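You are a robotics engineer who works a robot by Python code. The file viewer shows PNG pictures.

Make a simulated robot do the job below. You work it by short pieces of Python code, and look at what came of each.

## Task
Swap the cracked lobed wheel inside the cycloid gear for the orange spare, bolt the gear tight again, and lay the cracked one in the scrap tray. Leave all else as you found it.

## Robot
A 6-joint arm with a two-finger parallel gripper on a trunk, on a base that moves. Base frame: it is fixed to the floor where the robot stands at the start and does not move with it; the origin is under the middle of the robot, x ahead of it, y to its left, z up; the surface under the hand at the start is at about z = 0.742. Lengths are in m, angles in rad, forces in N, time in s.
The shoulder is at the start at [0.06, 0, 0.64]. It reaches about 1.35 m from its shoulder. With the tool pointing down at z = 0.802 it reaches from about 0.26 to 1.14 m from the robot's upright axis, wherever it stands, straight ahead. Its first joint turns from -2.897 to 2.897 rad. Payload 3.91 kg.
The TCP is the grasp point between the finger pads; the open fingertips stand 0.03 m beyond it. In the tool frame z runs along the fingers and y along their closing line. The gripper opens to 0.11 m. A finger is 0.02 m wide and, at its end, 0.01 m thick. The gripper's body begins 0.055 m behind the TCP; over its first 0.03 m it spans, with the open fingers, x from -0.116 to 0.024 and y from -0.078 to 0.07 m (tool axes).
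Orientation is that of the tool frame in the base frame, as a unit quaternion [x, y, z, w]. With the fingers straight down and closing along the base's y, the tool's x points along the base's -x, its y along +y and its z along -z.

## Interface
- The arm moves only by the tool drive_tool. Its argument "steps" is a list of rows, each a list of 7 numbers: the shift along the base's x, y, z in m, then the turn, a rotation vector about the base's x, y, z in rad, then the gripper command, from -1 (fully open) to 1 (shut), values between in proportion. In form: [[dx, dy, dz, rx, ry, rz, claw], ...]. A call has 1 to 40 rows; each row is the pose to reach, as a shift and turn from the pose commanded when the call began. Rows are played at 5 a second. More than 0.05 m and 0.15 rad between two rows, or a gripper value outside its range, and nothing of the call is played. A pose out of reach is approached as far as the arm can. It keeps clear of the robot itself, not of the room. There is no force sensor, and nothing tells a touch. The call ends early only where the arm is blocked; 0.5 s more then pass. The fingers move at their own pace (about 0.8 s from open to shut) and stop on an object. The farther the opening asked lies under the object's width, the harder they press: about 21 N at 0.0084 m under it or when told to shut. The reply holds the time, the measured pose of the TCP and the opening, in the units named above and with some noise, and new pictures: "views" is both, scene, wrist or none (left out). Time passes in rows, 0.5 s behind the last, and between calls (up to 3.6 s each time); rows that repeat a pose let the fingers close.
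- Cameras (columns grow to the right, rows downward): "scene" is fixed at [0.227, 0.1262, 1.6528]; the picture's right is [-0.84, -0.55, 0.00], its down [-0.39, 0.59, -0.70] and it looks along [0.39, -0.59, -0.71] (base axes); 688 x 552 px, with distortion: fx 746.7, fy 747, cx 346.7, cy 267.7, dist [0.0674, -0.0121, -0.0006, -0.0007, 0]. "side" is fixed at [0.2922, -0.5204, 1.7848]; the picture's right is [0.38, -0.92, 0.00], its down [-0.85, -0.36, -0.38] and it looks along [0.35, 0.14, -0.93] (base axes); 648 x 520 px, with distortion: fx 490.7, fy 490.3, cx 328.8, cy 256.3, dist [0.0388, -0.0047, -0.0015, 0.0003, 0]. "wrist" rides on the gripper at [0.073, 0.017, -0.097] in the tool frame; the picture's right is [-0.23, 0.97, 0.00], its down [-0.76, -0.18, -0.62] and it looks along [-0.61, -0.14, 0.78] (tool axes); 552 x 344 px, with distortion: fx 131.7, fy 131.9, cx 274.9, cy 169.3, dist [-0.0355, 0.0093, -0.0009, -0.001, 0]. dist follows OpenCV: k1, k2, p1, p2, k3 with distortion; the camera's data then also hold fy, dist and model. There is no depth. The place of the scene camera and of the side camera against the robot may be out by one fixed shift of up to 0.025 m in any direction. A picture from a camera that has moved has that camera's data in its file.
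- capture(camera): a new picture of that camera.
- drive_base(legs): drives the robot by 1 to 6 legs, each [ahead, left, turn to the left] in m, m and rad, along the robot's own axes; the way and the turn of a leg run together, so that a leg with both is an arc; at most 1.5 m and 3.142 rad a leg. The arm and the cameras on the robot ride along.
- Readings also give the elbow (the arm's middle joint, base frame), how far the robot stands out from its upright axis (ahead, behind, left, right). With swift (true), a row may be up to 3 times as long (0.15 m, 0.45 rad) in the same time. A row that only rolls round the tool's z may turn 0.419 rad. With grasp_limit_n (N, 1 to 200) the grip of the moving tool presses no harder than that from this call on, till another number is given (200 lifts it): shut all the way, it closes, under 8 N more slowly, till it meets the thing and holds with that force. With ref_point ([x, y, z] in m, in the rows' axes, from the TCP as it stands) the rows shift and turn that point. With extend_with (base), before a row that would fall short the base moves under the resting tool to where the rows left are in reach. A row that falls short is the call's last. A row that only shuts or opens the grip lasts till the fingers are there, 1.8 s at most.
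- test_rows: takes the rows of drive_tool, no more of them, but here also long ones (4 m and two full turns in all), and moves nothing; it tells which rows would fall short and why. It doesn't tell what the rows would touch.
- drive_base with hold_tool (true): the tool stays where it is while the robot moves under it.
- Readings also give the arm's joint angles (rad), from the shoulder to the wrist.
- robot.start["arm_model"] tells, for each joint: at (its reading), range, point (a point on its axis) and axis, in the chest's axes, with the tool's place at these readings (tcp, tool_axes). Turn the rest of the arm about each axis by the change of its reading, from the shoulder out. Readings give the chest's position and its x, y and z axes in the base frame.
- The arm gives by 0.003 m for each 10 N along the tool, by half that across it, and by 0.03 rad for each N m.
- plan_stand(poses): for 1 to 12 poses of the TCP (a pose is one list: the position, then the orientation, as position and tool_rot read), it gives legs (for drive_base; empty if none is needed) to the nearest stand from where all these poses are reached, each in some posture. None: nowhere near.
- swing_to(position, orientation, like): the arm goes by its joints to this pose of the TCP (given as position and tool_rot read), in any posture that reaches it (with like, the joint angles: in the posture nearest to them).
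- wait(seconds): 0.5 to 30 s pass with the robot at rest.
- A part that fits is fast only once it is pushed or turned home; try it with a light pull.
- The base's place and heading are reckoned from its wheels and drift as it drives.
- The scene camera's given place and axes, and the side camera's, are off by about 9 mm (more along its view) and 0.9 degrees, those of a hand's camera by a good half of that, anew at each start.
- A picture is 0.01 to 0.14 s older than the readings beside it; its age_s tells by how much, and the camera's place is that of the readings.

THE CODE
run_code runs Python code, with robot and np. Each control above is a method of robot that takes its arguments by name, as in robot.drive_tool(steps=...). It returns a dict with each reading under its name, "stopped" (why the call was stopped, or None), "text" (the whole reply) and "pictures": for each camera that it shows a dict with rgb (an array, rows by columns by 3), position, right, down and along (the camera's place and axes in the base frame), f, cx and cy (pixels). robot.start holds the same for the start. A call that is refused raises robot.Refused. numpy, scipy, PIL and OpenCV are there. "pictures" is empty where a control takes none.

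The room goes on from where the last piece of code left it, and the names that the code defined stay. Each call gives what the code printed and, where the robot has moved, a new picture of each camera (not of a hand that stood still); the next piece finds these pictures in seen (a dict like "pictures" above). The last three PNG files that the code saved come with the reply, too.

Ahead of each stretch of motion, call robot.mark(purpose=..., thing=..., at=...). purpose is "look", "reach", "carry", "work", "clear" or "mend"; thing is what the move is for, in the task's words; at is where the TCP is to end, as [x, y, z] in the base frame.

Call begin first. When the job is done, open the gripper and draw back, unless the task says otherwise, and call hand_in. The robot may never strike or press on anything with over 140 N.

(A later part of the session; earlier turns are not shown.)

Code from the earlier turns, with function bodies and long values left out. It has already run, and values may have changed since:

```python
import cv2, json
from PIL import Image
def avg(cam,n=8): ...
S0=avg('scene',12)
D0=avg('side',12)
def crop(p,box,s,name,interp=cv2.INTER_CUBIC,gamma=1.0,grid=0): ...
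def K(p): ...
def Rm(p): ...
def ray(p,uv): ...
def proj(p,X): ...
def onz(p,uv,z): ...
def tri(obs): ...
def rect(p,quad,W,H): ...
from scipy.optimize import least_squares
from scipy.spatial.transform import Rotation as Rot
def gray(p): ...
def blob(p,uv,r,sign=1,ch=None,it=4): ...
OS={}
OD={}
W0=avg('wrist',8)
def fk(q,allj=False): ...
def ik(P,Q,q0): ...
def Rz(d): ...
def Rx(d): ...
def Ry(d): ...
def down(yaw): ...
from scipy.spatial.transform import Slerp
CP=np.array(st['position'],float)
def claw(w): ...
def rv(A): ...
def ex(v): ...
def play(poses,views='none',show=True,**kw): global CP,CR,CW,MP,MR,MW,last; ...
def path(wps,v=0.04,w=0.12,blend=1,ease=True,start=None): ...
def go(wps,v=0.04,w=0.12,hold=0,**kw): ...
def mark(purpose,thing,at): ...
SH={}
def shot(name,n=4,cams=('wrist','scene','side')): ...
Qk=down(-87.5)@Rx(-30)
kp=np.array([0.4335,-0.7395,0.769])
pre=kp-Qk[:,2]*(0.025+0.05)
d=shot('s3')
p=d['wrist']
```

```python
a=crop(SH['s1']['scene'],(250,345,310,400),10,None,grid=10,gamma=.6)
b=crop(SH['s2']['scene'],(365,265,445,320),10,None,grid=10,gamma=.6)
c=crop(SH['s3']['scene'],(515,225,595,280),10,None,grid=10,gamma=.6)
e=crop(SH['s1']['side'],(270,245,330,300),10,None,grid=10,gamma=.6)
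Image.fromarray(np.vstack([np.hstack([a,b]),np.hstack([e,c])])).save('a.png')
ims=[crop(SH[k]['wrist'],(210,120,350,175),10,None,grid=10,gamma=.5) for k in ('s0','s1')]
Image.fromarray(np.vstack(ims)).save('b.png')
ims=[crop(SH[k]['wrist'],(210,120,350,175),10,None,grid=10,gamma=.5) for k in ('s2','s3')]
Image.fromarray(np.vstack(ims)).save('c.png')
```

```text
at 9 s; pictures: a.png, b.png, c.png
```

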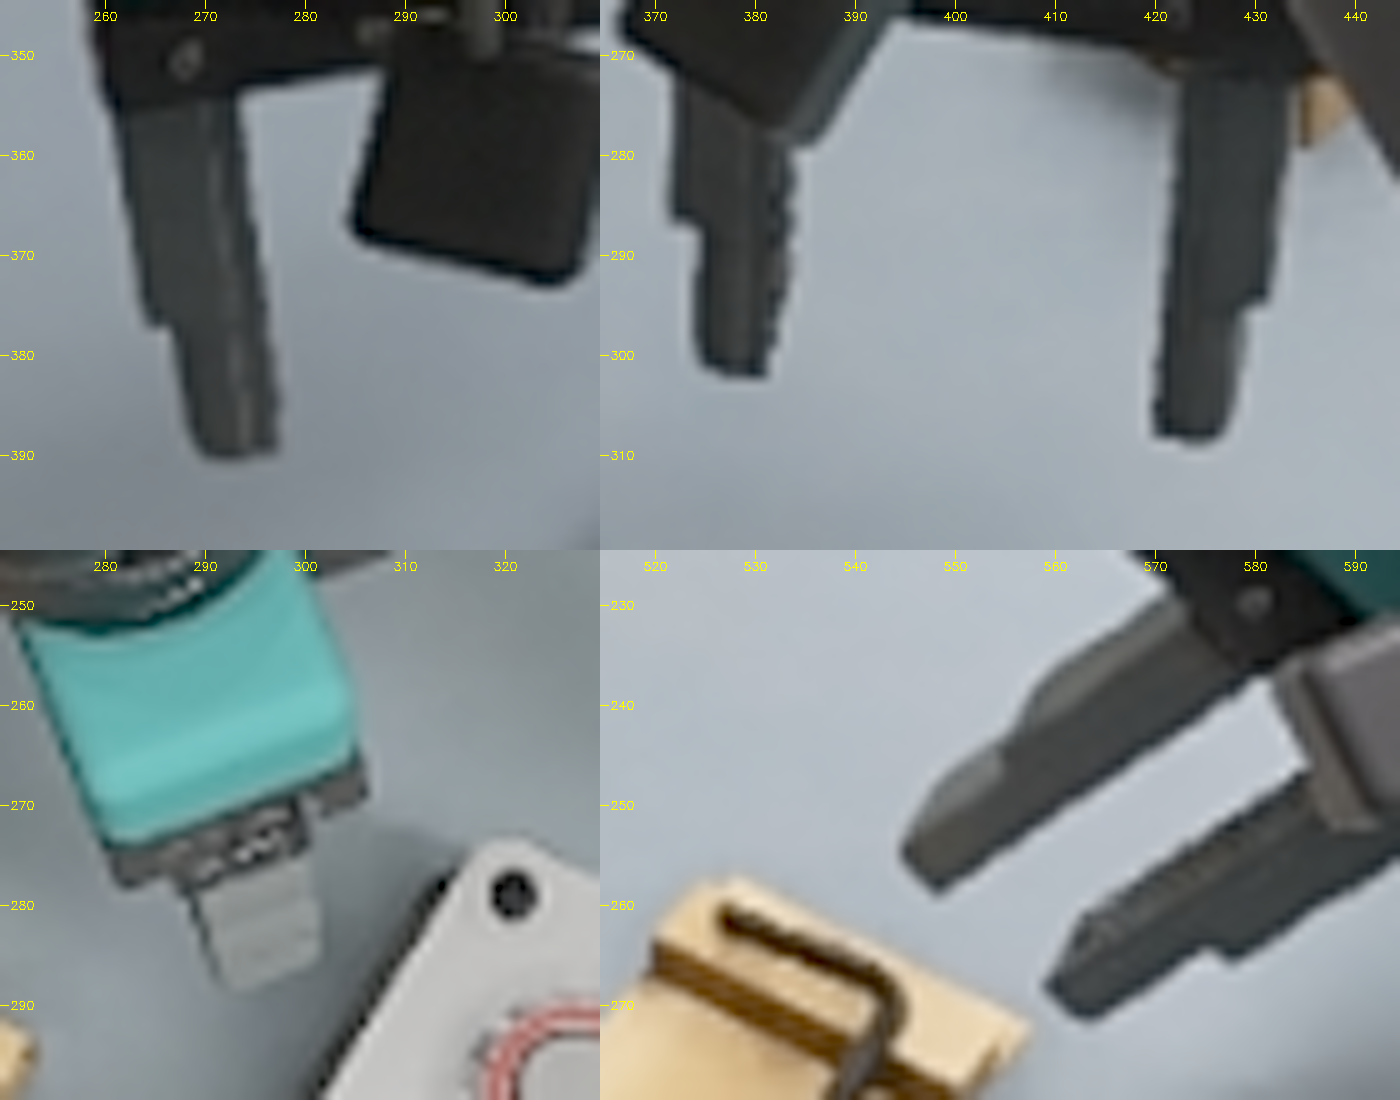

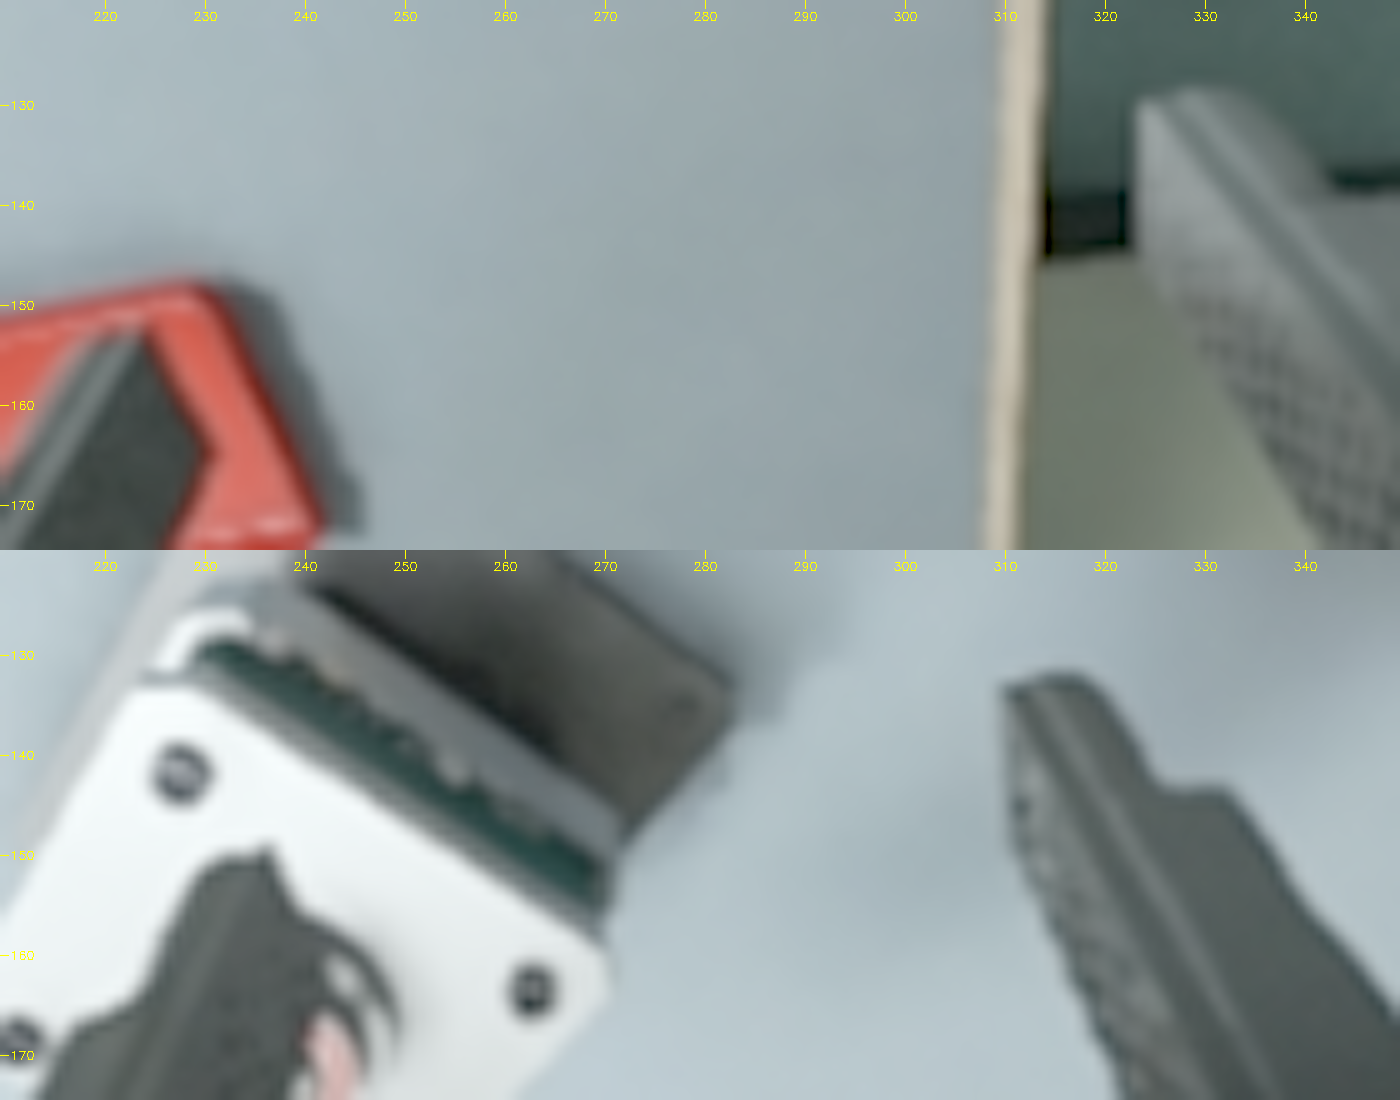

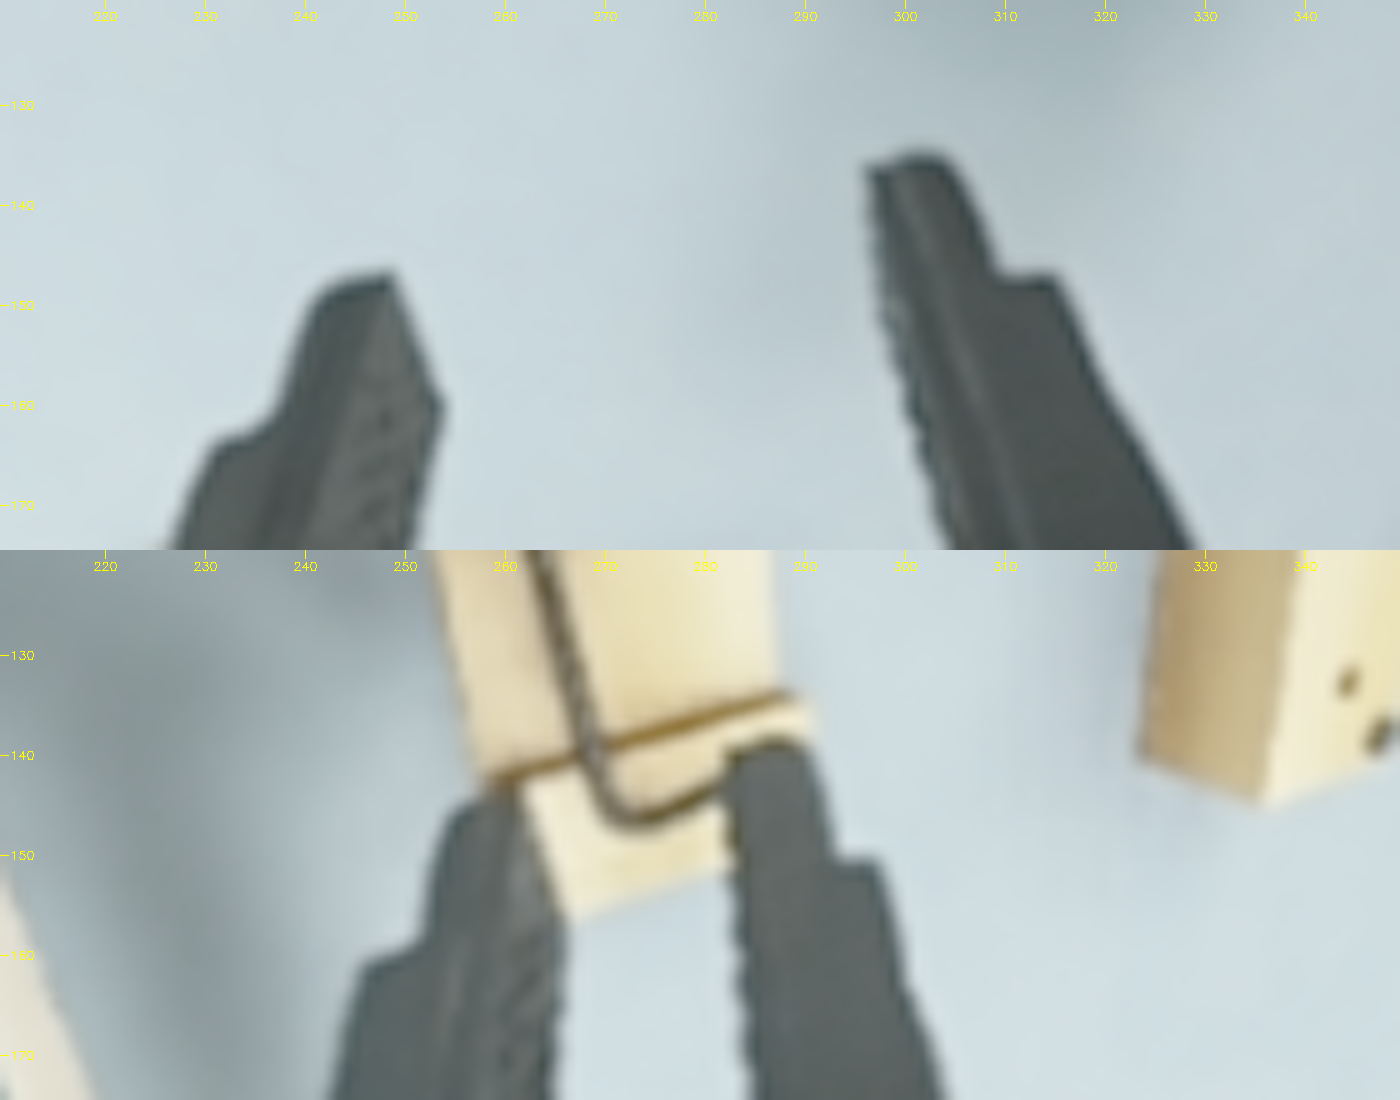

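```python
HEr=np.mean([Rot.from_matrix(SH[k]['MR'].T@Rm(SH[k]['wrist']).T).as_rotvec() for k in SH],0); HE0=(np.array([.073,.017,-.097]),ex(HEr))
print(HE0)
# exact nominal axes: the camera looks at the TCP
al=-HE0[0]/np.linalg.norm(HE0[0]); print(al)
def camtool(p):
    R=Rm(p).T@HE0[1].T; return p['position']-R@HE0[0],R
OBS=[]  # (shot,cam,name or toolpoint,uv,sigma)
for k in OS:
    s=.2 if k[0] in 'BHP' and 's' not in k else .4
    OBS+= [('s0','scene',k,OS[k],s),('s0','side',k,OD[k],s)]
def addb(sh,cam,k,uv,r,s=.25):
    b=blob(SH[sh][cam],uv,r) if r else np.array(uv,float); OBS.append((sh,cam,k,b,s)); 
    if np.linalg.norm(b-uv)>.8: print('moved',sh,cam,k,uv,b)
for k,uv,r in [('P6',(222.7,294.9),3.3),('P7',(208.8,287.2),3.3),('P3',(218.3,273.7),3.3)]: addb('s0','side',k,uv,r,.2)
for k,uv,r in [('P0',(129.3,91.6),2.6),('P1',(141.2,89.8),2.6),('P2',(153.3,87.8),2.6),('P3',(165.6,85.8),2.6),('P4',(117.6,75.3),3),('P5',(130.5,73.1),3),('P6',(143.6,71),3),('P7',(156.7,68.7),3),('B3',(85.7,135),4),('B0',(62,137.6),4.5),('B2',(52.7,106.5),6),('B1',(21.8,109),7)]: addb('s0','wrist',k,uv,r,.3)
for k,uv,r in [('P0',(268.2,67),4),('P1',(282,43.8),4.6),('P2',(298.8,16.2),5.5),('P4',(249.3,49.2),4.6),('P5',(262.6,22.6),5.5),('B2',(227.6,141.8),4),('B3',(262.7,163.6),3.6),('B0',(243.5,185.1),3.2),('B1',(211.2,168.7),0),('Ps',(254.8,65.8),0)]: addb('s1','wrist',k,uv,r,.25 if r else .5)
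for k,uv,r in [('B1',(253.2,83.1),5.6),('B0',(307.4,99.8),5.4),('B3',(335.6,24.2),0)]: addb('s2','wrist',k,uv,r,.25 if r else .6)
for k,uv,r in [('H0',(357,63),3.5),('H1',(352,90),3),('H2',(348,113.2),2.8),('H3',(344.3,132.8),2.4),('Hs0',(365.2,50),0),('Hs1',(347.6,138.1),0),('Ks',(265.6,67.8),0)]: addb('s3','wrist',k,uv,r,.25 if r else .5)
def tp(sh,cam,sx,sy,uv,s=.4): OBS.append((sh,cam,(sx,sy),np.array(uv,float),s))
tp('s0','wrist',1,1,(323.2,129.3));tp('s0','wrist',-1,1,(323.5,145.5),1.5);tp('s0','wrist',1,-1,(223.8,151.7));tp('s0','wrist',-1,-1,(231,164.7))
tp('s1','wrist',1,1,(309.7,133.1));tp('s1','wrist',1,-1,(236.3,148.8))
tp('s2','wrist',1,1,(295.8,135.9));tp('s2','wrist',1,-1,(248.8,146.3));tp('s2','wrist',-1,-1,(254.2,159.8))
tp('s3','wrist',1,1,(281.7,139.8));tp('s3','wrist',1,-1,(261.2,143));tp('s3','wrist',-1,-1,(266.3,157),.7)
tp('s1','scene',1,1,(277.4,389.7),.6);tp('s2','scene',1,1,(381.3,302.3));tp('s2','scene',1,-1,(419.7,308.2))
tp('s3','scene',1,1,(548.3,259.2));tp('s3','scene',1,-1,(558.9,268.2));tp('s3','scene',-1,-1,(562.5,261),.8)
tp('s0','side',1,1,(52.4,115.5),.7);tp('s0','side',-1,1,(58.6,107.6),.7)
# rest, block and board corners
for k,a,b,c in [('Kc0',(486.3,301.9),(438.1,391.2),(283.3,59.6)),('Kc1',(517.5,319.2),(426.5,416.5),(242.8,61.5)),('Hc0',(436.6,265.3),(455.8,346.6),(351.3,44)),('Hc1',(486.6,217.6),(526.5,383.6),(336,145.2)),('Hc2',(416.8,255.2),(463.6,329),(368.5,44.3)),('Hc0b',(435.4,279.6),(452,348.4),(331.8,50.3)),('keytip',(523.3,304.6),(438,420.2),(253.6,81))]:
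    OBS+=[('s0','scene',k,np.array(a),.5),('s0','side',k,np.array(b),.5),('s3','wrist',k,np.array(c),.5)]
for k,a,b,c,e in [('Pc0',(317.8,469.8),(273,294),(270.5,87.3),(129,101.5)),('Pc1',(363.4,505.3),(254,323.5),(231.5,53),(103,66.5))]:
    OBS+=[('s0','scene',k,np.array(a),.6),('s0','side',k,np.array(b),.8),('s1','wrist',k,np.array(c),.6),('s0','wrist',k,np.array(e),.8)]
OBS+=[('s0','scene','BL',np.array((252,298.5)),.7),('s0','side','BL',np.array((400.5,225.5)),.7),('s2','wrist','BL',np.array((396.6,127)),1.),('s0','scene','BR',np.array((405,170)),.7),('s0','side','BR',np.array((580.3,310)),.7),('s3','wrist','BR',np.array((373.5,138)),1.),
      ('s0','scene','TL',np.array((159,129.3)),.7),('s0','side','TL',np.array((452,104)),.7),('s0','wrist','TL',np.array((124.3,260.3)),1.)]
def mkcam(p,pos,R):
    q=dict(p); q['position']=np.array(pos); q['right'],q['down'],q['along']=R.T; return q
def BA(verbose=True,sp=.0008,sr=.002):
    global XP,HE,TP,SC,DC,FT
    names=sorted({o[2] for o in OBS if isinstance(o[2],str)}); shots=sorted({o[0] for o in OBS})
    X=np.array([XP[k] if k in XP else tri([(SH[o[0]][o[1]],o[3]) for o in OBS if o[2]==k])[0] for k in names]); ix={k:i for i,k in enumerate(names)}
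    T0={s:camtool(SH[s]['wrist']) for s in shots}; ns=len(shots)
    groups={}
    for o in OBS: groups.setdefault((o[0],o[1]),[]).append(o)
    RS,RDd=Rm(S0).T,Rm(D0).T
    def unpack(x):
        sc=mkcam(S0,S0['position']+x[0:3],ex(x[3:6])@RS); dc=mkcam(D0,D0['position']+x[6:9],ex(x[9:12])@RDd)
        he=(HE0[0]+x[12:15],ex(x[15:18])@HE0[1]); ft=x[18:21]
        T={s:(T0[s][0]+x[21+6*i:24+6*i],ex(x[24+6*i:27+6*i])@T0[s][1]) for i,s in enumerate(shots)}
        return sc,dc,he,ft,T,X+x[21+6*ns:].reshape(-1,3)
    def f(x,rep=False):
        sc,dc,he,ft,T,Xs=unpack(x); res=[]
        for (s,c),os in groups.items():
            P,R=T[s]; cam=sc if c=='scene' else dc if c=='side' else mkcam(W0,P+R@he[0],R@he[1])
            pts=np.array([Xs[ix[o[2]]] if isinstance(o[2],str) else P+R@np.array([o[2][0]*(.01+ft[0]),o[2][1]*(SH[s]['CW']/2+ft[1]),.03+ft[2]]) for o in os])
            e=proj(cam,pts)-np.array([o[3] for o in os]); sg=np.array([o[4] for o in os])[:,None]
            if rep:
                print(s,c,'rms',np.sqrt((e**2).mean()).round(2),[(o[2],tuple(ee.round(1).tolist())) for o,ee,g in zip(os,e,sg) if np.linalg.norm(ee)>2.2*g])
            res.append((e/sg).ravel())
        res+=[x[0:3]/.02,x[3:6]/.015,x[6:9]/.02,x[9:12]/.015,x[12:15]/.004,x[15:18]/.008,ft/.0006]
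        for i in range(ns): res+=[x[21+6*i:24+6*i]/sp,x[24+6*i:27+6*i]/sr]
        for grp in (['B0','B1','B2','B3'],['H0','H1','H2','H3'],['P%d'%i for i in range(8)],['G1','G2'],['Kc0','Kc1']):
            z=np.array([Xs[ix[k],2] for k in grp]); res.append((z-z.mean())/.0002)
        B=np.array([Xs[ix['B%d'%i]] for i in range(4)])[:,:2]; c=B.mean(0); J=np.array([[0,-1],[1,0]])
        res.append(np.array([(B[(i+1)%4]-c)+J@(B[i]-c) for i in range(4)]).ravel()/.0003)
        return np.concatenate(res)
    s=least_squares(f,np.zeros(21+6*ns+X.size),loss='soft_l1',f_scale=1.5,x_scale=.001)
    SC,DC,HE,FT,TP,Xs=unpack(s.x); XP.update({k:Xs[i] for k,i in ix.items()})
    if verbose:
        f(s.x,True); print('scene',s.x[:6],'side',s.x[6:12],'he',s.x[12:18],'ft',FT)
        cov=np.linalg.inv(s.jac.T@s.jac); print('sd he',np.sqrt(np.diag(cov))[12:21])
        for i,k in enumerate(shots): print(k,'d',s.x[21+6*i:27+6*i]*1e3,'vs cmd',(TP[k][0]-SH[k]['CP'])*1e3,rv(TP[k][1]@SH[k]['CR'].T)*1e3)
XP={}
BA()
for k in XP: print(k,XP[k])
```

```text
(array([ 0.073,  0.017, -0.097]), array([[-0.2263, -0.7619, -0.6069],
       [ 0.974 , -0.1772, -0.1409],
       [-0.0002, -0.623 ,  0.7822]]))
[-0.5955 -0.1387  0.7913]
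moved s2 wrist B0 (307.4, 99.8) [308.2774  99.5093]
s0 scene rms 0.13 []
s0 side rms 0.18 []
s0 wrist rms 0.28 [((1, 1), (0.9, 0.5))]
s1 wrist rms 0.12 []
s2 wrist rms 0.3 []
s3 wrist rms 0.25 [((1, 1), (-0.3, -0.8))]
s1 scene rms 0.13 []
s2 scene rms 0.2 []
s3 scene rms 0.27 []
scene [-0.0042 -0.0005 -0.014   0.0095 -0.0046 -0.0024] side [-0.0058 -0.0013 -0.009   0.0138  0.0085  0.0106] he [-0.0024  0.0014 -0.0042 -0.0021  0.0095  0.0042] ft [-0.0005  0.0011  0.0001]
sd he [0.0007 0.0004 0.0009 0.0021 0.0036 0.002  0.0002 0.0002 0.0006]
s0 d [-0.2333 -0.0835  0.1094 -0.3474  0.7855 -0.2627] vs cmd [-2.3189 -0.1322  0.4784] [-1.1969  2.78    0.2005]
s1 d [ 0.8417  0.1329  0.0143  0.2484 -0.2942  0.9044] vs cmd [-2.4899 -0.5173  0.9874] [-0.1273  3.527   1.5552]
s2 d [-0.5073  0.0814 -0.0647 -0.0553  0.4496 -0.6704] vs cmd [-4.6742 -2.5544  1.5283] [ 1.3575  0.6681 -2.4244]
s3 d [ 0.0228 -0.1278 -0.0247 -0.035  -0.1088 -0.3465] vs cmd [-3.0894 -2.6826 -0.0257] [ 4.1968 -1.6496 -1.0317]
B0 [ 0.5706 -0.4299  0.8389]
B1 [ 0.5037 -0.4225  0.8389]
B2 [ 0.5112 -0.3557  0.8388]
B3 [ 0.578  -0.3631  0.8389]
BL [ 0.7993 -0.4642  0.7449]
BR [ 0.7577 -0.885   0.7447]
G1 [ 0.4855 -0.4456  0.7494]
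G2 [ 0.4987 -0.3282  0.7494]
H0 [ 0.5887 -0.6863  0.7743]
H1 [ 0.5847 -0.7221  0.7743]
H2 [ 0.5809 -0.7579  0.7743]
H3 [ 0.5769 -0.7937  0.7743]
Hc0 [ 0.5715 -0.6632  0.7745]
Hc0b [ 0.572  -0.6633  0.741 ]
Hc1 [ 0.5549 -0.8118  0.7746]
Hc2 [ 0.6114 -0.6672  0.774 ]
Hs0 [ 0.6021 -0.6731  0.7763]
Hs1 [ 0.587  -0.8085  0.7761]
Kc0 [ 0.4792 -0.6628  0.7423]
Kc1 [ 0.423  -0.6567  0.7423]
Ks [ 0.4499 -0.6675  0.7446]
P0 [ 0.5149 -0.2425  0.7563]
P1 [ 0.5189 -0.2068  0.7562]
P2 [ 0.5228 -0.1709  0.7563]
P3 [ 0.5267 -0.1352  0.7563]
P4 [ 0.4791 -0.2386  0.7562]
P5 [ 0.483  -0.2028  0.7562]
P6 [ 0.4867 -0.1669  0.7562]
P7 [ 0.4907 -0.131   0.7563]
Pc0 [ 0.5329 -0.2661  0.7549]
Pc1 [ 0.4567 -0.2573  0.7548]
Ps [ 0.4958 -0.2523  0.7577]
TL [ 0.9502 -0.4815  1.0038]
keytip [ 0.4247 -0.6777  0.7556]
at 9 s; pictures: none, as the robot has not moved
```

```python
BA(sp=.003,sr=.006)
BA(verbose=False)
from scipy.ndimage import map_coordinates
def cam(sh,c):
    d=SH[sh]
    if c=='wrist':
        P,R=TP[sh] if sh in TP else camtool(d['wrist']); q=mkcam(d[c],P+R@HE[0],R@HE[1])
    else:
        q=dict(SC if c=='scene' else DC); q['rgb']=d[c]['rgb']
    return q
def samp(g,uv): 
    uv=np.asarray(uv); return map_coordinates(g,[uv[...,1],uv[...,0]],order=3 if uv.size<0 else 1,mode='nearest')
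def ridge(c,A,B,n=20,hw=4.5):
    """dark line centre points between 3D points A,B"""
    g=gray(c); uv=proj(c,np.linspace(A,B,n)); t=uv[-1]-uv[0]; t/=np.linalg.norm(t); nn=np.array([-t[1],t[0]]); out=[];wd=[]
    s=np.linspace(-hw,hw,41)
    for p in uv:
        for it in range(2):
            pr=samp(g,p+s[:,None]*nn); bg=np.interp(s,[-hw,hw],[pr[:3].mean(),pr[-3:].mean()]); w=np.clip(1-pr/bg,0,None); w=np.clip((w/w.max()-.15)/.5,0,1)
            p=p+nn*(w*s).sum()/w.sum()
        out.append(p); wd.append(w.sum()*(s[1]-s[0]))
    return np.array(out),np.median(wd)
def fitline(obs,A,B):
    u=(B-A)/np.linalg.norm(B-A); e1=np.cross(u,[0,0,1.] if abs(u[2])<.9 else [1.,0,0]); e1/=np.linalg.norm(e1); e2=np.cross(u,e1)
    def AB(x): return A+x[0]*e1+x[1]*e2,B+x[2]*e1+x[3]*e2
    def f(x):
        a,b=AB(x); r=[]
        for c,uv in obs:
            n=np.cross(a-c['position'],b-c['position']); n/=np.linalg.norm(n); r.append(ray(c,uv)@n*c['f'])
        return np.concatenate(r+[x*1e-1])
    s=least_squares(f,np.zeros(4),loss='soft_l1',f_scale=.3,x_scale=.001); return AB(s.x),np.sqrt(np.mean(s.fun**2))
cs=[cam('s0','scene'),cam('s0','side'),cam('s3','wrist')]
bend=tri([(cs[0],(543,271)),(cs[1],(480,436.5)),(cs[2],(269.8,143))])[0]; print(bend)
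A=XP['keytip']*.9+bend*.1; B=XP['keytip']*.15+bend*.85
obs=[]
for c in cs:
    uv,wd=ridge(c,A,B); obs.append((c,uv)); print('width px',wd,'mm',wd*((A+B)/2-c['position'])@c['along']/c['f']*1e3)
(KA,KB),e=fitline(obs,A,B); print(KA,KB,e,np.degrees(np.arctan2(*(KA-KB)[[1,0]])))
zk=(KA[2]+KB[2])/2
for c,u in zip(cs,[[(526.2,260.8),(538,265.7),(523.3,304.8)],[(488.7,421.6),(486.5,432),(437.8,420.2)],[(281,143.3),(275,146),(253.6,80.8)]]): print(onz(c,u,zk))
print('rails',onz(cs[0],[(495.6,289.1),(526.6,305.6),(502,283.5),(519.5,263),(550,278.5)],zk-.002))
```

```text
s0 scene rms 0.13 []
s0 side rms 0.18 []
s0 wrist rms 0.29 [((1, 1), (0.9, 0.5))]
s1 wrist rms 0.11 []
s2 wrist rms 0.26 []
s3 wrist rms 0.24 []
s1 scene rms 0.12 []
s2 scene rms 0.2 []
s3 scene rms 0.27 []
scene [-0.0045  0.     -0.0141  0.0089 -0.0049 -0.0023] side [-0.006  -0.0011 -0.0081  0.0133  0.0083  0.0108] he [-0.0021  0.0012 -0.004  -0.003   0.0073  0.0036] ft [-0.0005  0.0011  0.0001]
sd he [0.0008 0.0007 0.001  0.0038 0.0046 0.0033 0.0002 0.0002 0.0006]
s0 d [-0.32    0.1019  0.4573 -0.6654  2.8268 -0.3115] vs cmd [-2.4056  0.0531  0.8264] [-1.5144  4.8214  0.1523]
s1 d [0.8748 0.2257 0.0957 1.2777 0.4931 1.8023] vs cmd [-2.4568 -0.4245  1.0688] [0.9006 4.3138 2.4552]
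s2 d [-0.4531  0.1389  0.0505 -0.1818  2.0897 -3.3176] vs cmd [-4.6199 -2.4968  1.6434] [ 1.2299  2.3062 -5.0727]
s3 d [ 0.1449 -0.4445 -0.1384  0.7621  0.2926 -0.4252] vs cmd [-2.9674 -2.9993 -0.1395] [ 4.9937 -1.2482 -1.1119]
[ 0.4269 -0.7605  0.757 ]
width px 3.588461429642091 mm 5.767582526373531
width px 3.0854586293565456 mm 6.039283238060551
width px 4.103322723791494 mm 5.527662513077258
[ 0.4251 -0.686   0.7547] [ 0.4262 -0.7481  0.7541] 0.34715867934055183 90.9500648250573
[[ 0.4602 -0.7712  0.7544]
 [ 0.4393 -0.771   0.7544]
 [ 0.4244 -0.678   0.7544]]
[[ 0.4609 -0.769   0.7544]
 [ 0.4407 -0.7704  0.7544]
 [ 0.4241 -0.6777  0.7544]]
[[ 0.4462 -0.7693  0.7544]
 [ 0.4347 -0.7694  0.7544]
 [ 0.4257 -0.6776  0.7544]]
rails [[ 0.4758 -0.6873  0.7524]
 [ 0.4199 -0.6811  0.7524]
 [ 0.4724 -0.7041  0.7524]
 [ 0.4679 -0.7625  0.7524]
 [ 0.4119 -0.7561  0.7524]]
at 9 s; pictures: none, as the robot has not moved
```

```python
def true(sh): return TP[sh] if sh in TP else camtool(SH[sh]['wrist'])
def off(sh):
    P,R=true(sh); return P-SH[sh]['CP'],rv(R@SH[sh]['CR'].T)
def rep(sh):
    o=off(sh); print(sh,'true',true(sh)[0],'off mm',(o[0]*1e3).round(1),'mrad',(o[1]*1e3).round(1))
OFF=off('s3')[0]
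Qk=down(-89)@Rx(-30)
kp=np.array([0.4257,-0.7275,0.7548])
tg=kp-Qk[:,2]*0.0255
mark('reach','hex key',tg)
go([(tg-OFF-Qk[:,2]*0.02,Qk,0.013,.02),(tg-OFF,Qk,0.013,.008)])
d=shot('s4'); rep('s4'); print(tg)
a=crop(d['wrist'],(220,70,330,190),7,None,grid=10,gamma=.7); b=crop(d['scene'],(480,230,600,350),7,None,grid=10,gamma=.7)
Image.fromarray(np.hstack([a,b])).save('a.png')
```

```text
t 10.1 pos [ 0.4135 -0.7256  0.7773] err mm [-2.5 -0.6  0.4] rot mrad [ 5.  0. -2.] w 0.0128 q [1.239, 0.375, 0.0, 1.681, 0.602, 1.0, 0.003]
s4 true [ 0.4129 -0.727   0.7788] off mm [-3.1 -2.   1.9] mrad [ 3.8  0.2 -1.8]
[ 0.413  -0.7277  0.7769]
at 10 s; pictures: scene, wrist, side, a.png
```

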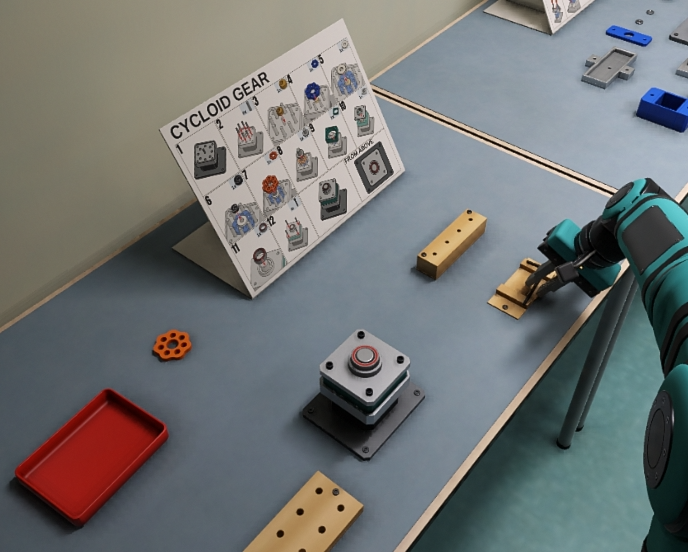

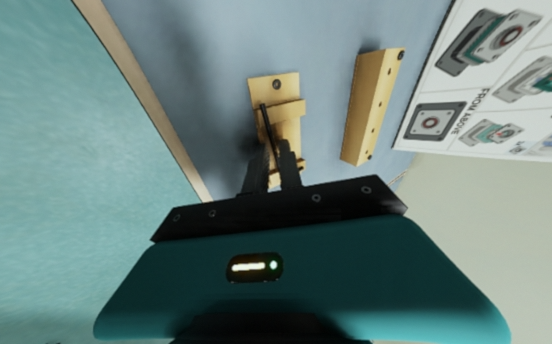

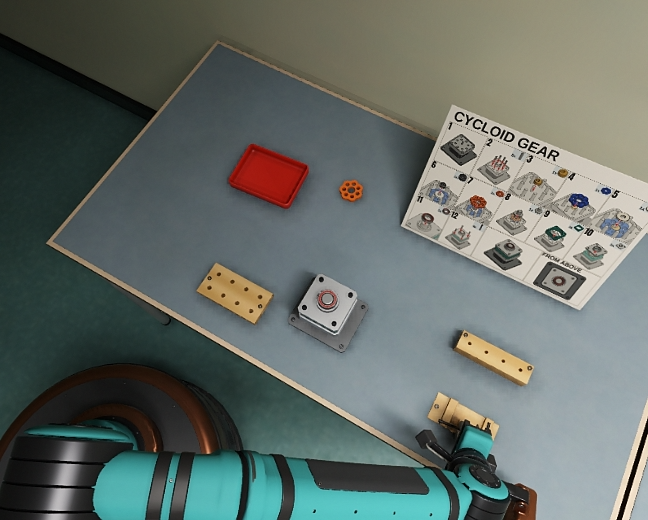

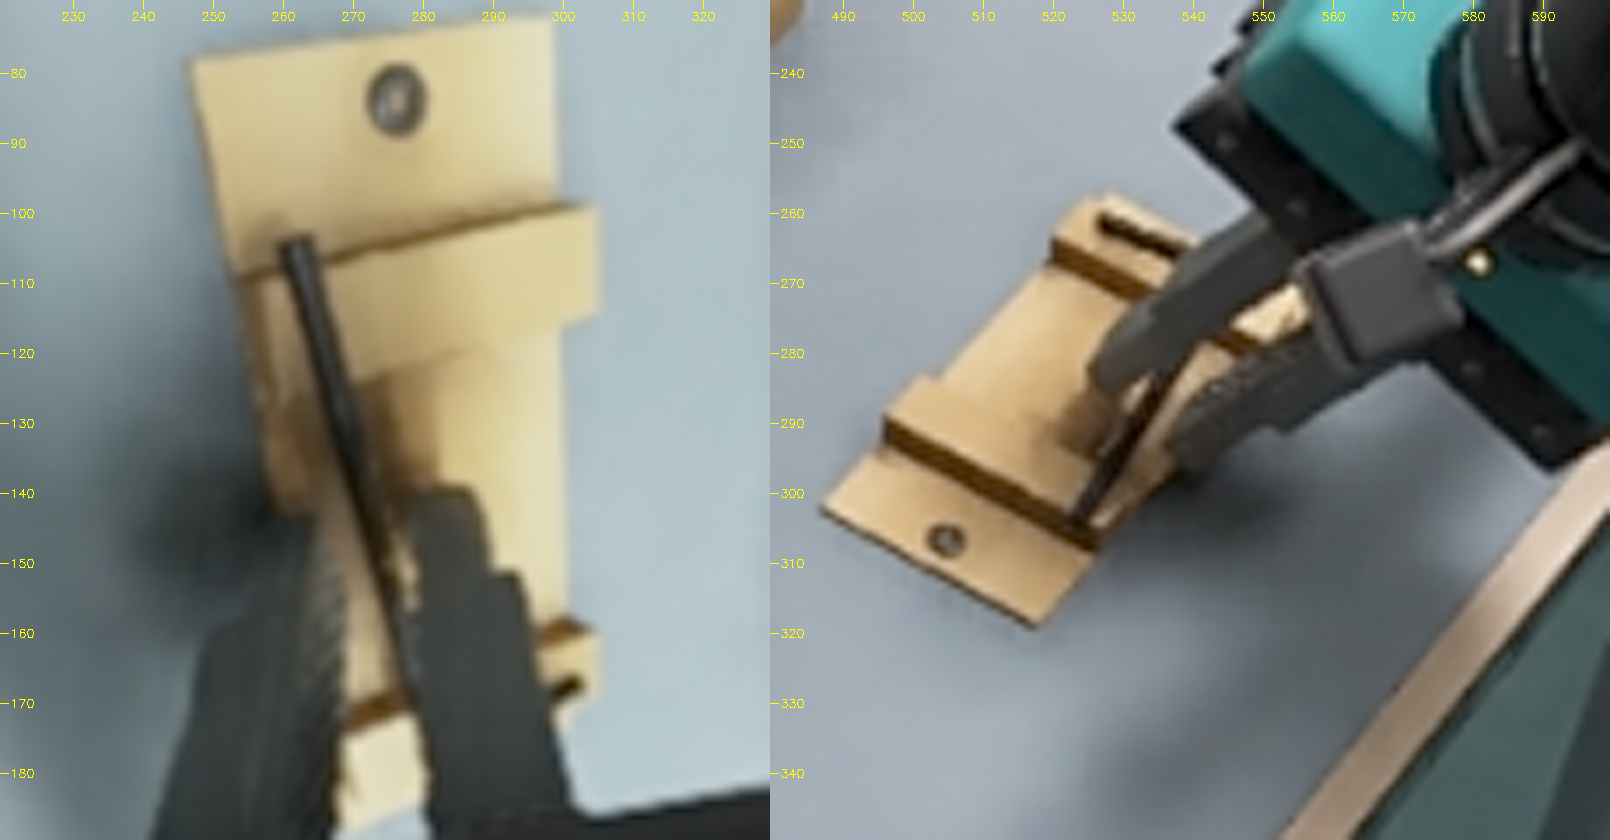

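```python
for k,uv,r in [('Ks',(276.2,84),0),('Kc1',(246.4,77.9),0),('Kc0',(298.6,71.4),0),('keytip',(261.7,103.3),0)]: addb('s4','wrist',k,uv,r,.4)
TPg=None
c=cam('s4','wrist')
for k,r in [('H0',3.5),('H1',3),('H2',2.8),('H3',2.4)]:
    addb('s4','wrist',k,proj(c,XP[k])[0],r)
addb('s4','wrist','BR',proj(c,XP['BR'])[0],0,3)
OBS.pop()
tp('s4','scene',1,1,(528.2,287.2),.6);tp('s4','scene',1,-1,(535.7,293.2),.6)
BA()
P,R=true('s4'); print(R.T@(KA-P),R.T@(KB-P))
```

```text
moved s4 wrist H0 [387.9298  70.8617] [388.9371  71.2796]
moved s4 wrist H1 [378.8825 103.653 ] [379.8408 103.9818]
moved s4 wrist H2 [371.6434 129.9204] [372.4841 130.1939]
s0 scene rms 0.14 []
s0 side rms 0.19 []
s0 wrist rms 0.28 [((1, 1), (0.9, 0.5))]
s1 wrist rms 0.12 []
s2 wrist rms 0.31 []
s3 wrist rms 0.24 [((1, 1), (-0.3, -0.8))]
s1 scene rms 0.14 []
s2 scene rms 0.21 []
s3 scene rms 0.29 []
s4 wrist rms 0.08 []
s4 scene rms 0.3 []
scene [-0.0045 -0.0001 -0.0145  0.0086 -0.0051 -0.0019] side [-0.0059 -0.0006 -0.0085  0.0129  0.0081  0.011 ] he [-0.0023  0.0013 -0.0042 -0.0021  0.009   0.0036] ft [-0.0005  0.0011 -0.    ]
sd he [0.0006 0.0004 0.0009 0.0021 0.0033 0.0019 0.0002 0.0002 0.0006]
s0 d [-0.3096 -0.0966  0.1334 -0.5019  0.8378 -0.2619] vs cmd [-2.3953 -0.1453  0.5024] [-1.3514  2.8324  0.2012]
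s1 d [ 1.0172  0.0761  0.0249  0.1421 -0.3698  0.9339] vs cmd [-2.3143 -0.5741  0.998 ] [-0.2337  3.4513  1.5845]
s2 d [-0.2531  0.0195  0.0192 -0.0698  0.3517 -0.7418] vs cmd [-4.42   -2.6162  1.6121] [ 1.343   0.5701 -2.4957]
s3 d [ 0.4461 -0.2881  0.2135 -0.0627 -0.303  -0.7827] vs cmd [-2.6661 -2.8429  0.2124] [ 4.1688 -1.8447 -1.4674]
s4 d [-0.7406  0.2901 -0.3692  0.006   0.1948  0.7058] vs cmd [-3.8843 -1.6806  1.5356] [ 3.8062  0.3877 -1.1078]
[ 0.0404 -0.0001  0.0275] [-0.0217 -0.0003  0.0278]
at 10 s; pictures: none, as the robot has not moved
```

```python
P=CP+Qk[:,2]*.0025
play([(CP+Qk[:,2]*.0015,Qk,.011),(P,Qk,.008),(P,Qk,0),(P,Qk,0),(P,Qk,0)])
d=shot('s5'); rep('s5')
s_t=np.array([0,np.cos(np.pi/6),np.sin(np.pi/6)]); tip_t=np.array([-.0432,0,.0255])+.034*s_t
Qh=Rz(70)@Ry(90)@down(-90)@Rx(-30); print(Qh@s_t,Qh[:,0])
OFF=np.array([-.003,-.002,.001])
pre=XP['H1']+[0,0,.014]-Qh@tip_t
mid=Slerp([0,1],Rot.from_matrix([Qk,Qh]))
wps=[(P+[0,0,.04],Qk,0,.02),([.46,-.72,.865],mid(.35).as_matrix(),0),(pre-OFF+[-.02,0,.03],mid(.85).as_matrix(),0),(pre-OFF,Qh,0,.02)]
ps=path(wps); q=np.array(last['joint angles'])
for p_,r_,w_ in ps[::3]+[ps[-1]]:
    q=ik(p_,r_,q); print(p_,q,fk(q,True)[2][5])
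a=crop(d['wrist'],(220,70,330,190),7,None,grid=10,gamma=.7); b=crop(d['scene'],(480,230,600,350),7,None,grid=10,gamma=.7)
Image.fromarray(np.hstack([a,b])).save('a.png')
```

```text
t 11.4 pos [ 0.4154 -0.7253  0.7794] err mm [-1.9 -0.3  4.7] rot mrad [ 0.  2. -1.] w 0.0045 q [1.237, 0.375, 0.0, 1.682, 0.602, 0.993, 0.005]
s5 true [ 0.413  -0.7259  0.7781] off mm [-4.3 -0.9  3.4] mrad [-0.   1.4 -2.8]
[-0.  0. -1.] [-0.9397  0.342   0.    ]
[ 0.4173 -0.725   0.7846] [1.2337 0.3798 0.     1.6694 0.5982 1.0024 0.0135] [ 0.3148 -0.7268  0.9622]
[ 0.4286 -0.7237  0.828 ] [1.1881 0.3529 0.     1.6039 0.4179 1.0367 0.0689] [ 0.3487 -0.7171  1.0167]
[ 0.4515 -0.721   0.855 ] [1.0919 0.3414 0.     1.5491 0.0866 1.0367 0.1046] [ 0.4178 -0.6892  1.0547]
[ 0.4778 -0.7117  0.8649] [ 0.9883  0.3353  0.      1.5498 -0.2464  1.0168  0.138 ] [ 0.4856 -0.6463  1.059 ]
[ 0.506  -0.6985  0.8646] [ 0.8864  0.3355  0.      1.5901 -0.5907  0.9968  0.189 ] [ 0.5457 -0.5955  1.0374]
[ 0.5342 -0.6852  0.8644] [ 0.7975  0.3424  0.      1.6464 -0.9378  1.0003  0.2426] [ 0.5921 -0.5453  1.0027]
[ 0.5552 -0.6848  0.8344] [ 0.7498  0.3812  0.      1.7178 -1.2539  0.9958  0.3251] [ 0.6159 -0.518   0.9369]
[ 0.5552 -0.6848  0.8344] [ 0.7498  0.3812  0.      1.7178 -1.2539  0.9958  0.3251] [ 0.6159 -0.518   0.9369]
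at 11 s; pictures: scene, wrist, side, a.png
```

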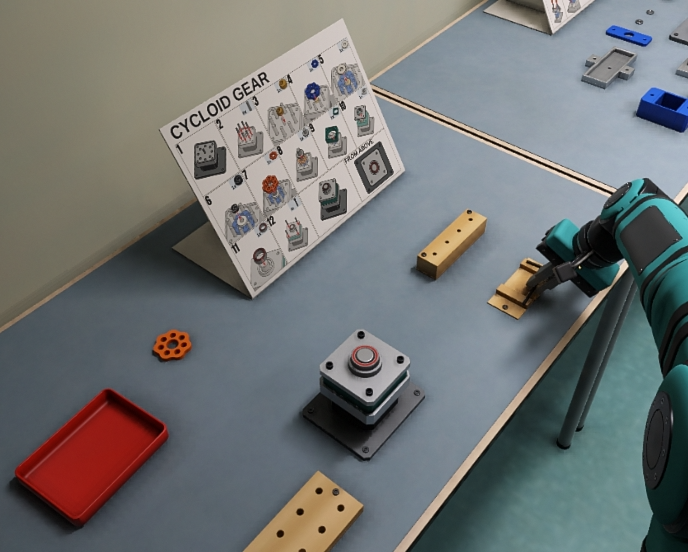

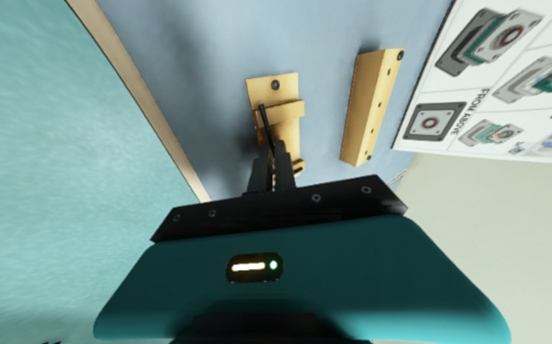

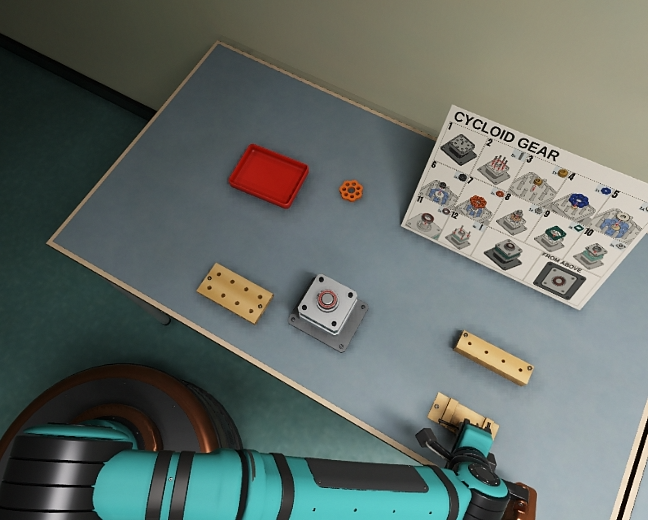

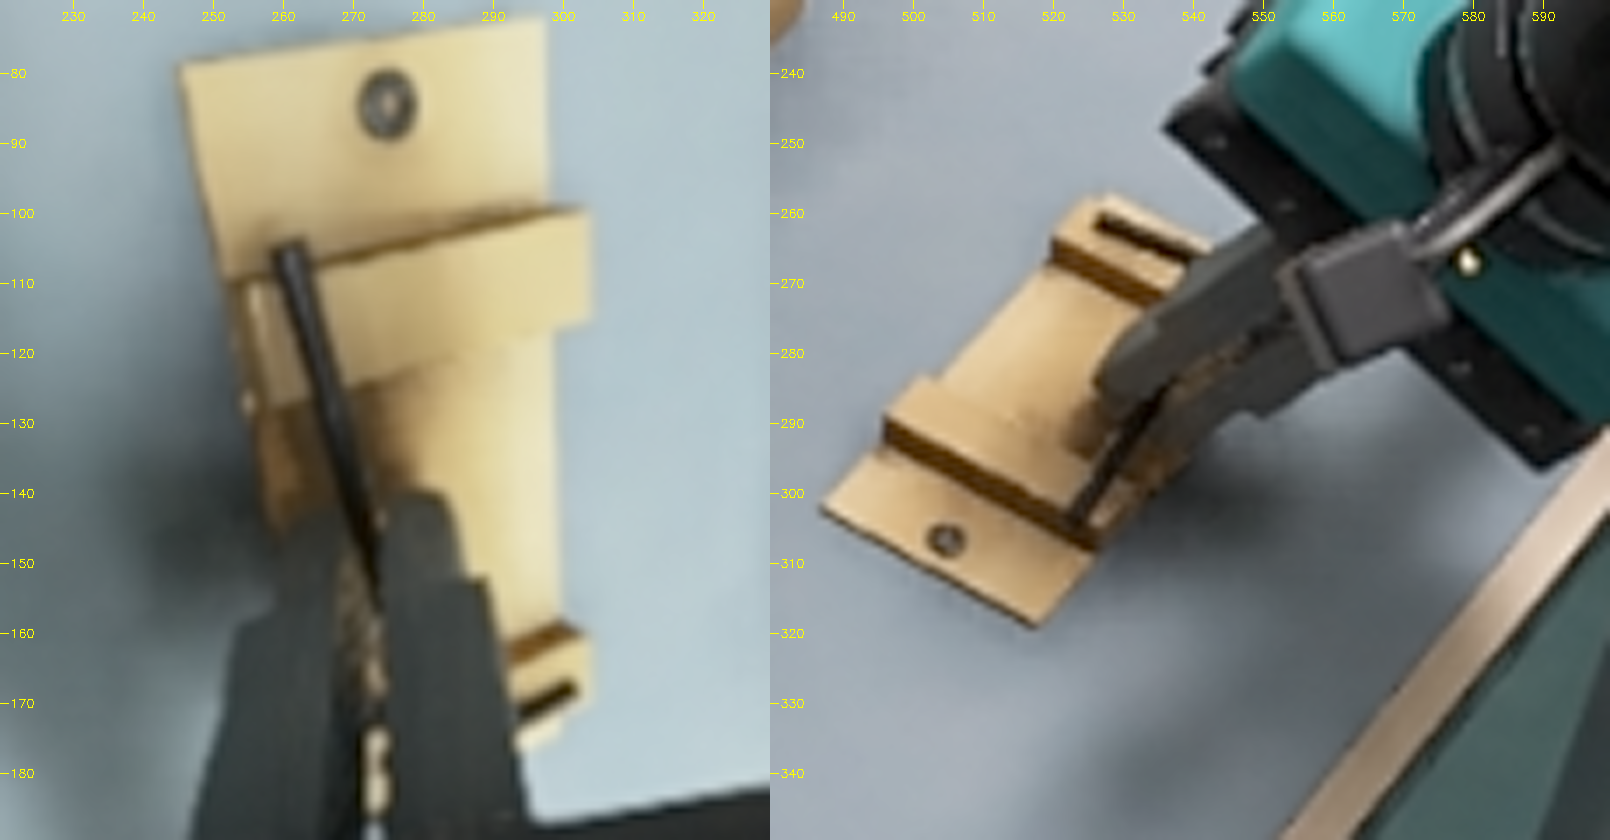

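```python
mark('carry','hex key',pre)
play(ps)
d=shot('s6'); rep('s6')
c=cam('s6','wrist'); print(proj(c,[XP['H1'],true('s6')[0]+true('s6')[1]@tip_t]))
a=crop(d['wrist'],(230,80,360,200),7,None,grid=10,gamma=.7); b=crop(d['side'],(420,280,540,400),7,None,grid=10,gamma=.7)
Image.fromarray(np.hstack([a,b])).save('a.png')
```

```text
t 15.7 pos [ 0.5529 -0.6853  0.8357] err mm [-2.3 -0.5  1.3] rot mrad [ 4.  1. -2.] w 0.0045 q [0.752, 0.372, 0.0, 1.723, -1.25, 0.995, 0.319]
s6 true [ 0.5523 -0.6863  0.8356] off mm [-2.9 -1.5  1.2] mrad [ 2.1  1.2 -1. ]
[[309.526  162.293 ]
 [301.9035 166.9833]]
at 16 s; pictures: scene, wrist, side, a.png
```

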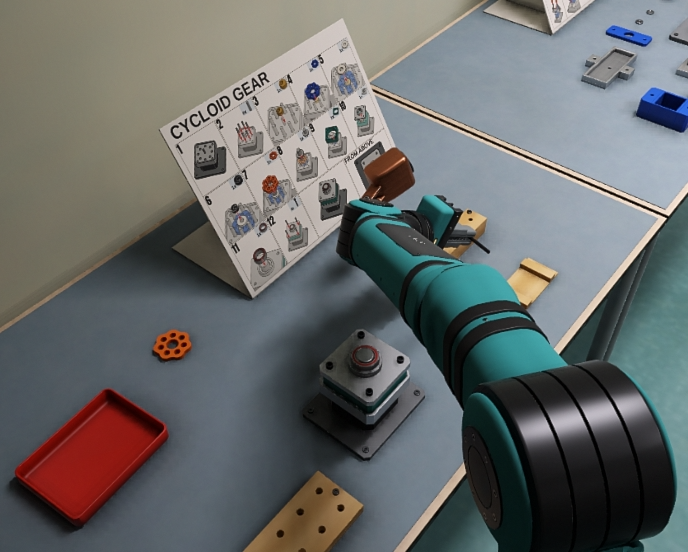

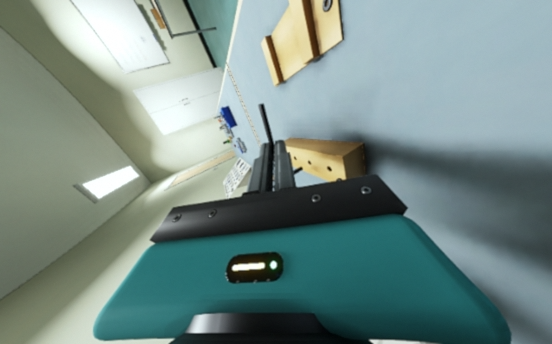

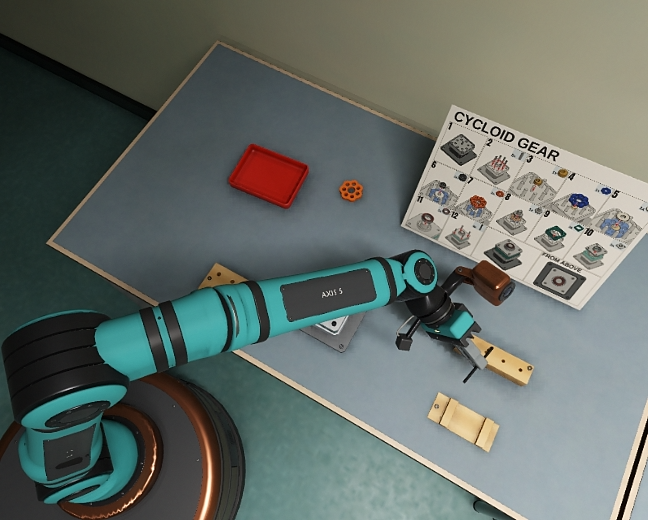

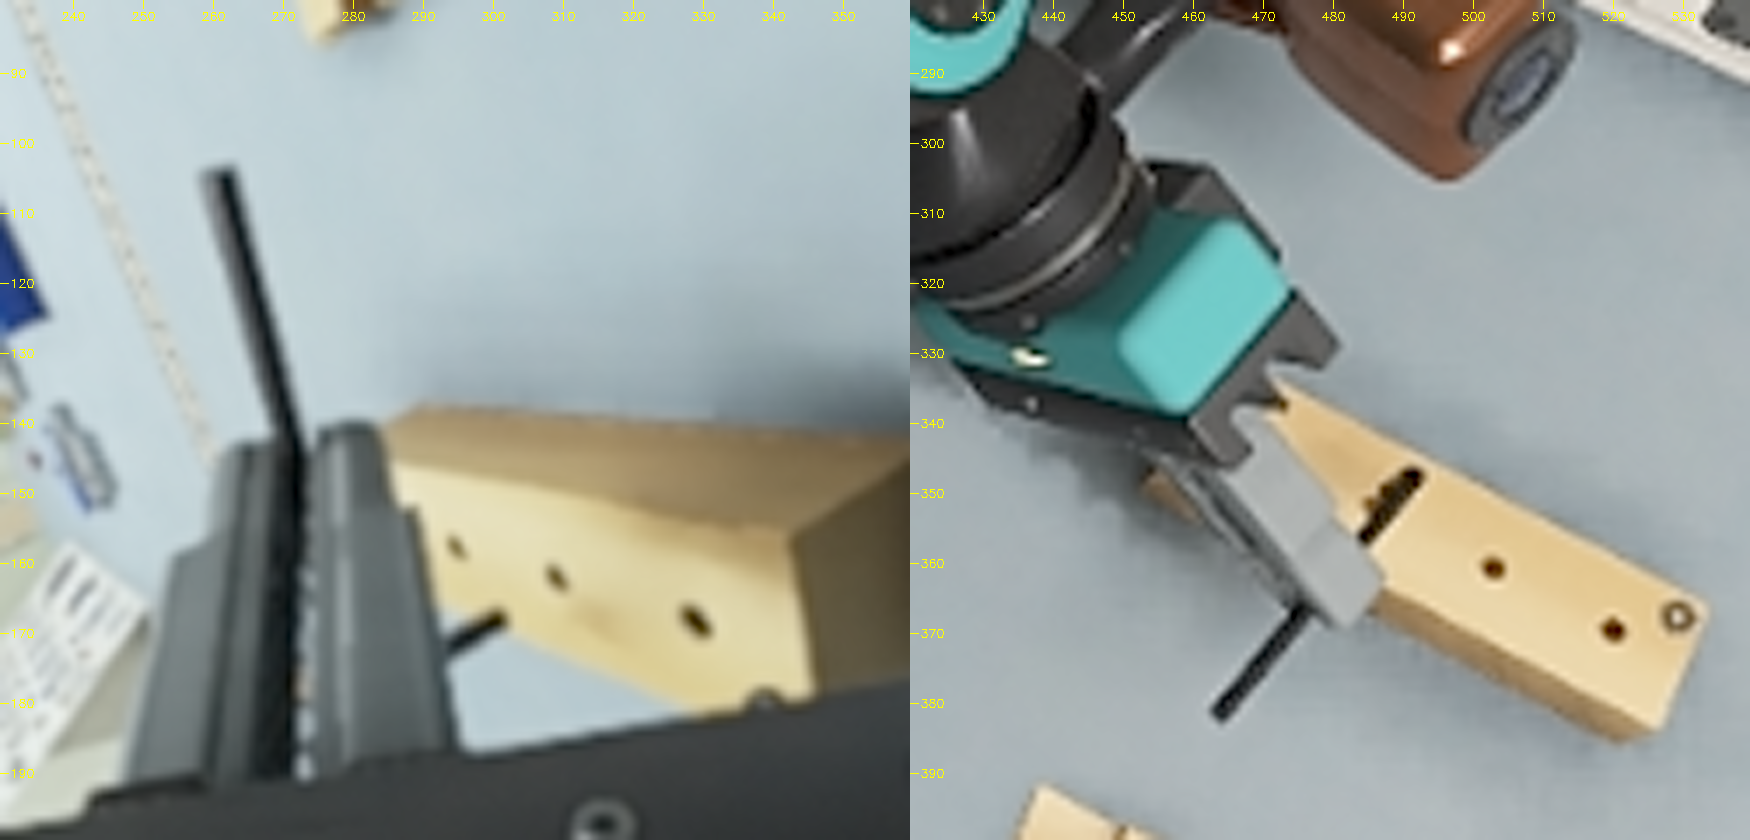

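```python
def view(sh,c,pts,half=20,s=12,gamma=.7,center=None,col=(255,0,0),lines=None):
    q=cam(sh,c) if isinstance(sh,str) else sh
    uv=proj(q,pts) if pts is not None and len(pts) else np.zeros((0,2))
    cc=uv.mean(0) if center is None else proj(q,center)[0] if len(center)==3 else center
    hx,hy=(half,half) if np.isscalar(half) else half
    H,W=q['rgb'].shape[:2]; x0=int(np.clip(cc[0]-hx,0,W-2*hx)); y0=int(np.clip(cc[1]-hy,0,H-2*hy))
    a=crop(q,(x0,y0,x0+2*hx,y0+2*hy),s,None,gamma=gamma,grid=10)
    for u in uv: cv2.circle(a,(int((u[0]-x0+.5)*s),int((u[1]-y0+.5)*s)),2,col,-1)
    for L in (lines or []):
        u=((proj(q,L)-[x0,y0]+.5)*s).astype(np.int32); cv2.polylines(a,[u],False,(0,255,0),1,cv2.LINE_AA)
    return a
def save(ims,name='a.png'):
    h=max(i.shape[0] for i in ims); Image.fromarray(np.hstack([np.pad(i,((0,h-i.shape[0]),(0,4),(0,0))) for i in ims])).save(name)
for k,uv,r in [('H0',(329,168.3),3.5),('H1',(309,162),3),('H2',(294.8,157.7),2.5),('Hc0',(342.4,156.3),0),('Hc0b',(365.5,141.3),0)]: addb('s6','wrist',k,uv,r,.25 if r else .7)
c=cam('s6','wrist'); print(proj(c,[XP[k] for k in ('Ks','Kc0','Hc0b')]))
save([view('s6','wrist',[XP[k] for k in ('Ks','Kc0','Hc0b','Hc0','H0','H1','H2')],(70,95),6,center=(320,95))],'b.png')
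P,R=true('s6'); kl=np.array([[.0495,0,.0265],[-.0432,0,.0265],tip_t+[0,0,.001]])
save([view('s6','wrist',[P+R@kl[2]],18,16,lines=[kl@R.T+P]),view('s6','side',kl@R.T+P,24,12,lines=[kl@R.T+P]),view('s6','scene',kl[:2]@R.T+P,24,12,lines=[kl@R.T+P])])
```

```text
[[328.6216   2.0133]
 [343.7741  40.245 ]
 [364.5221 143.0167]]
at 16 s; pictures: b.png, a.png
```

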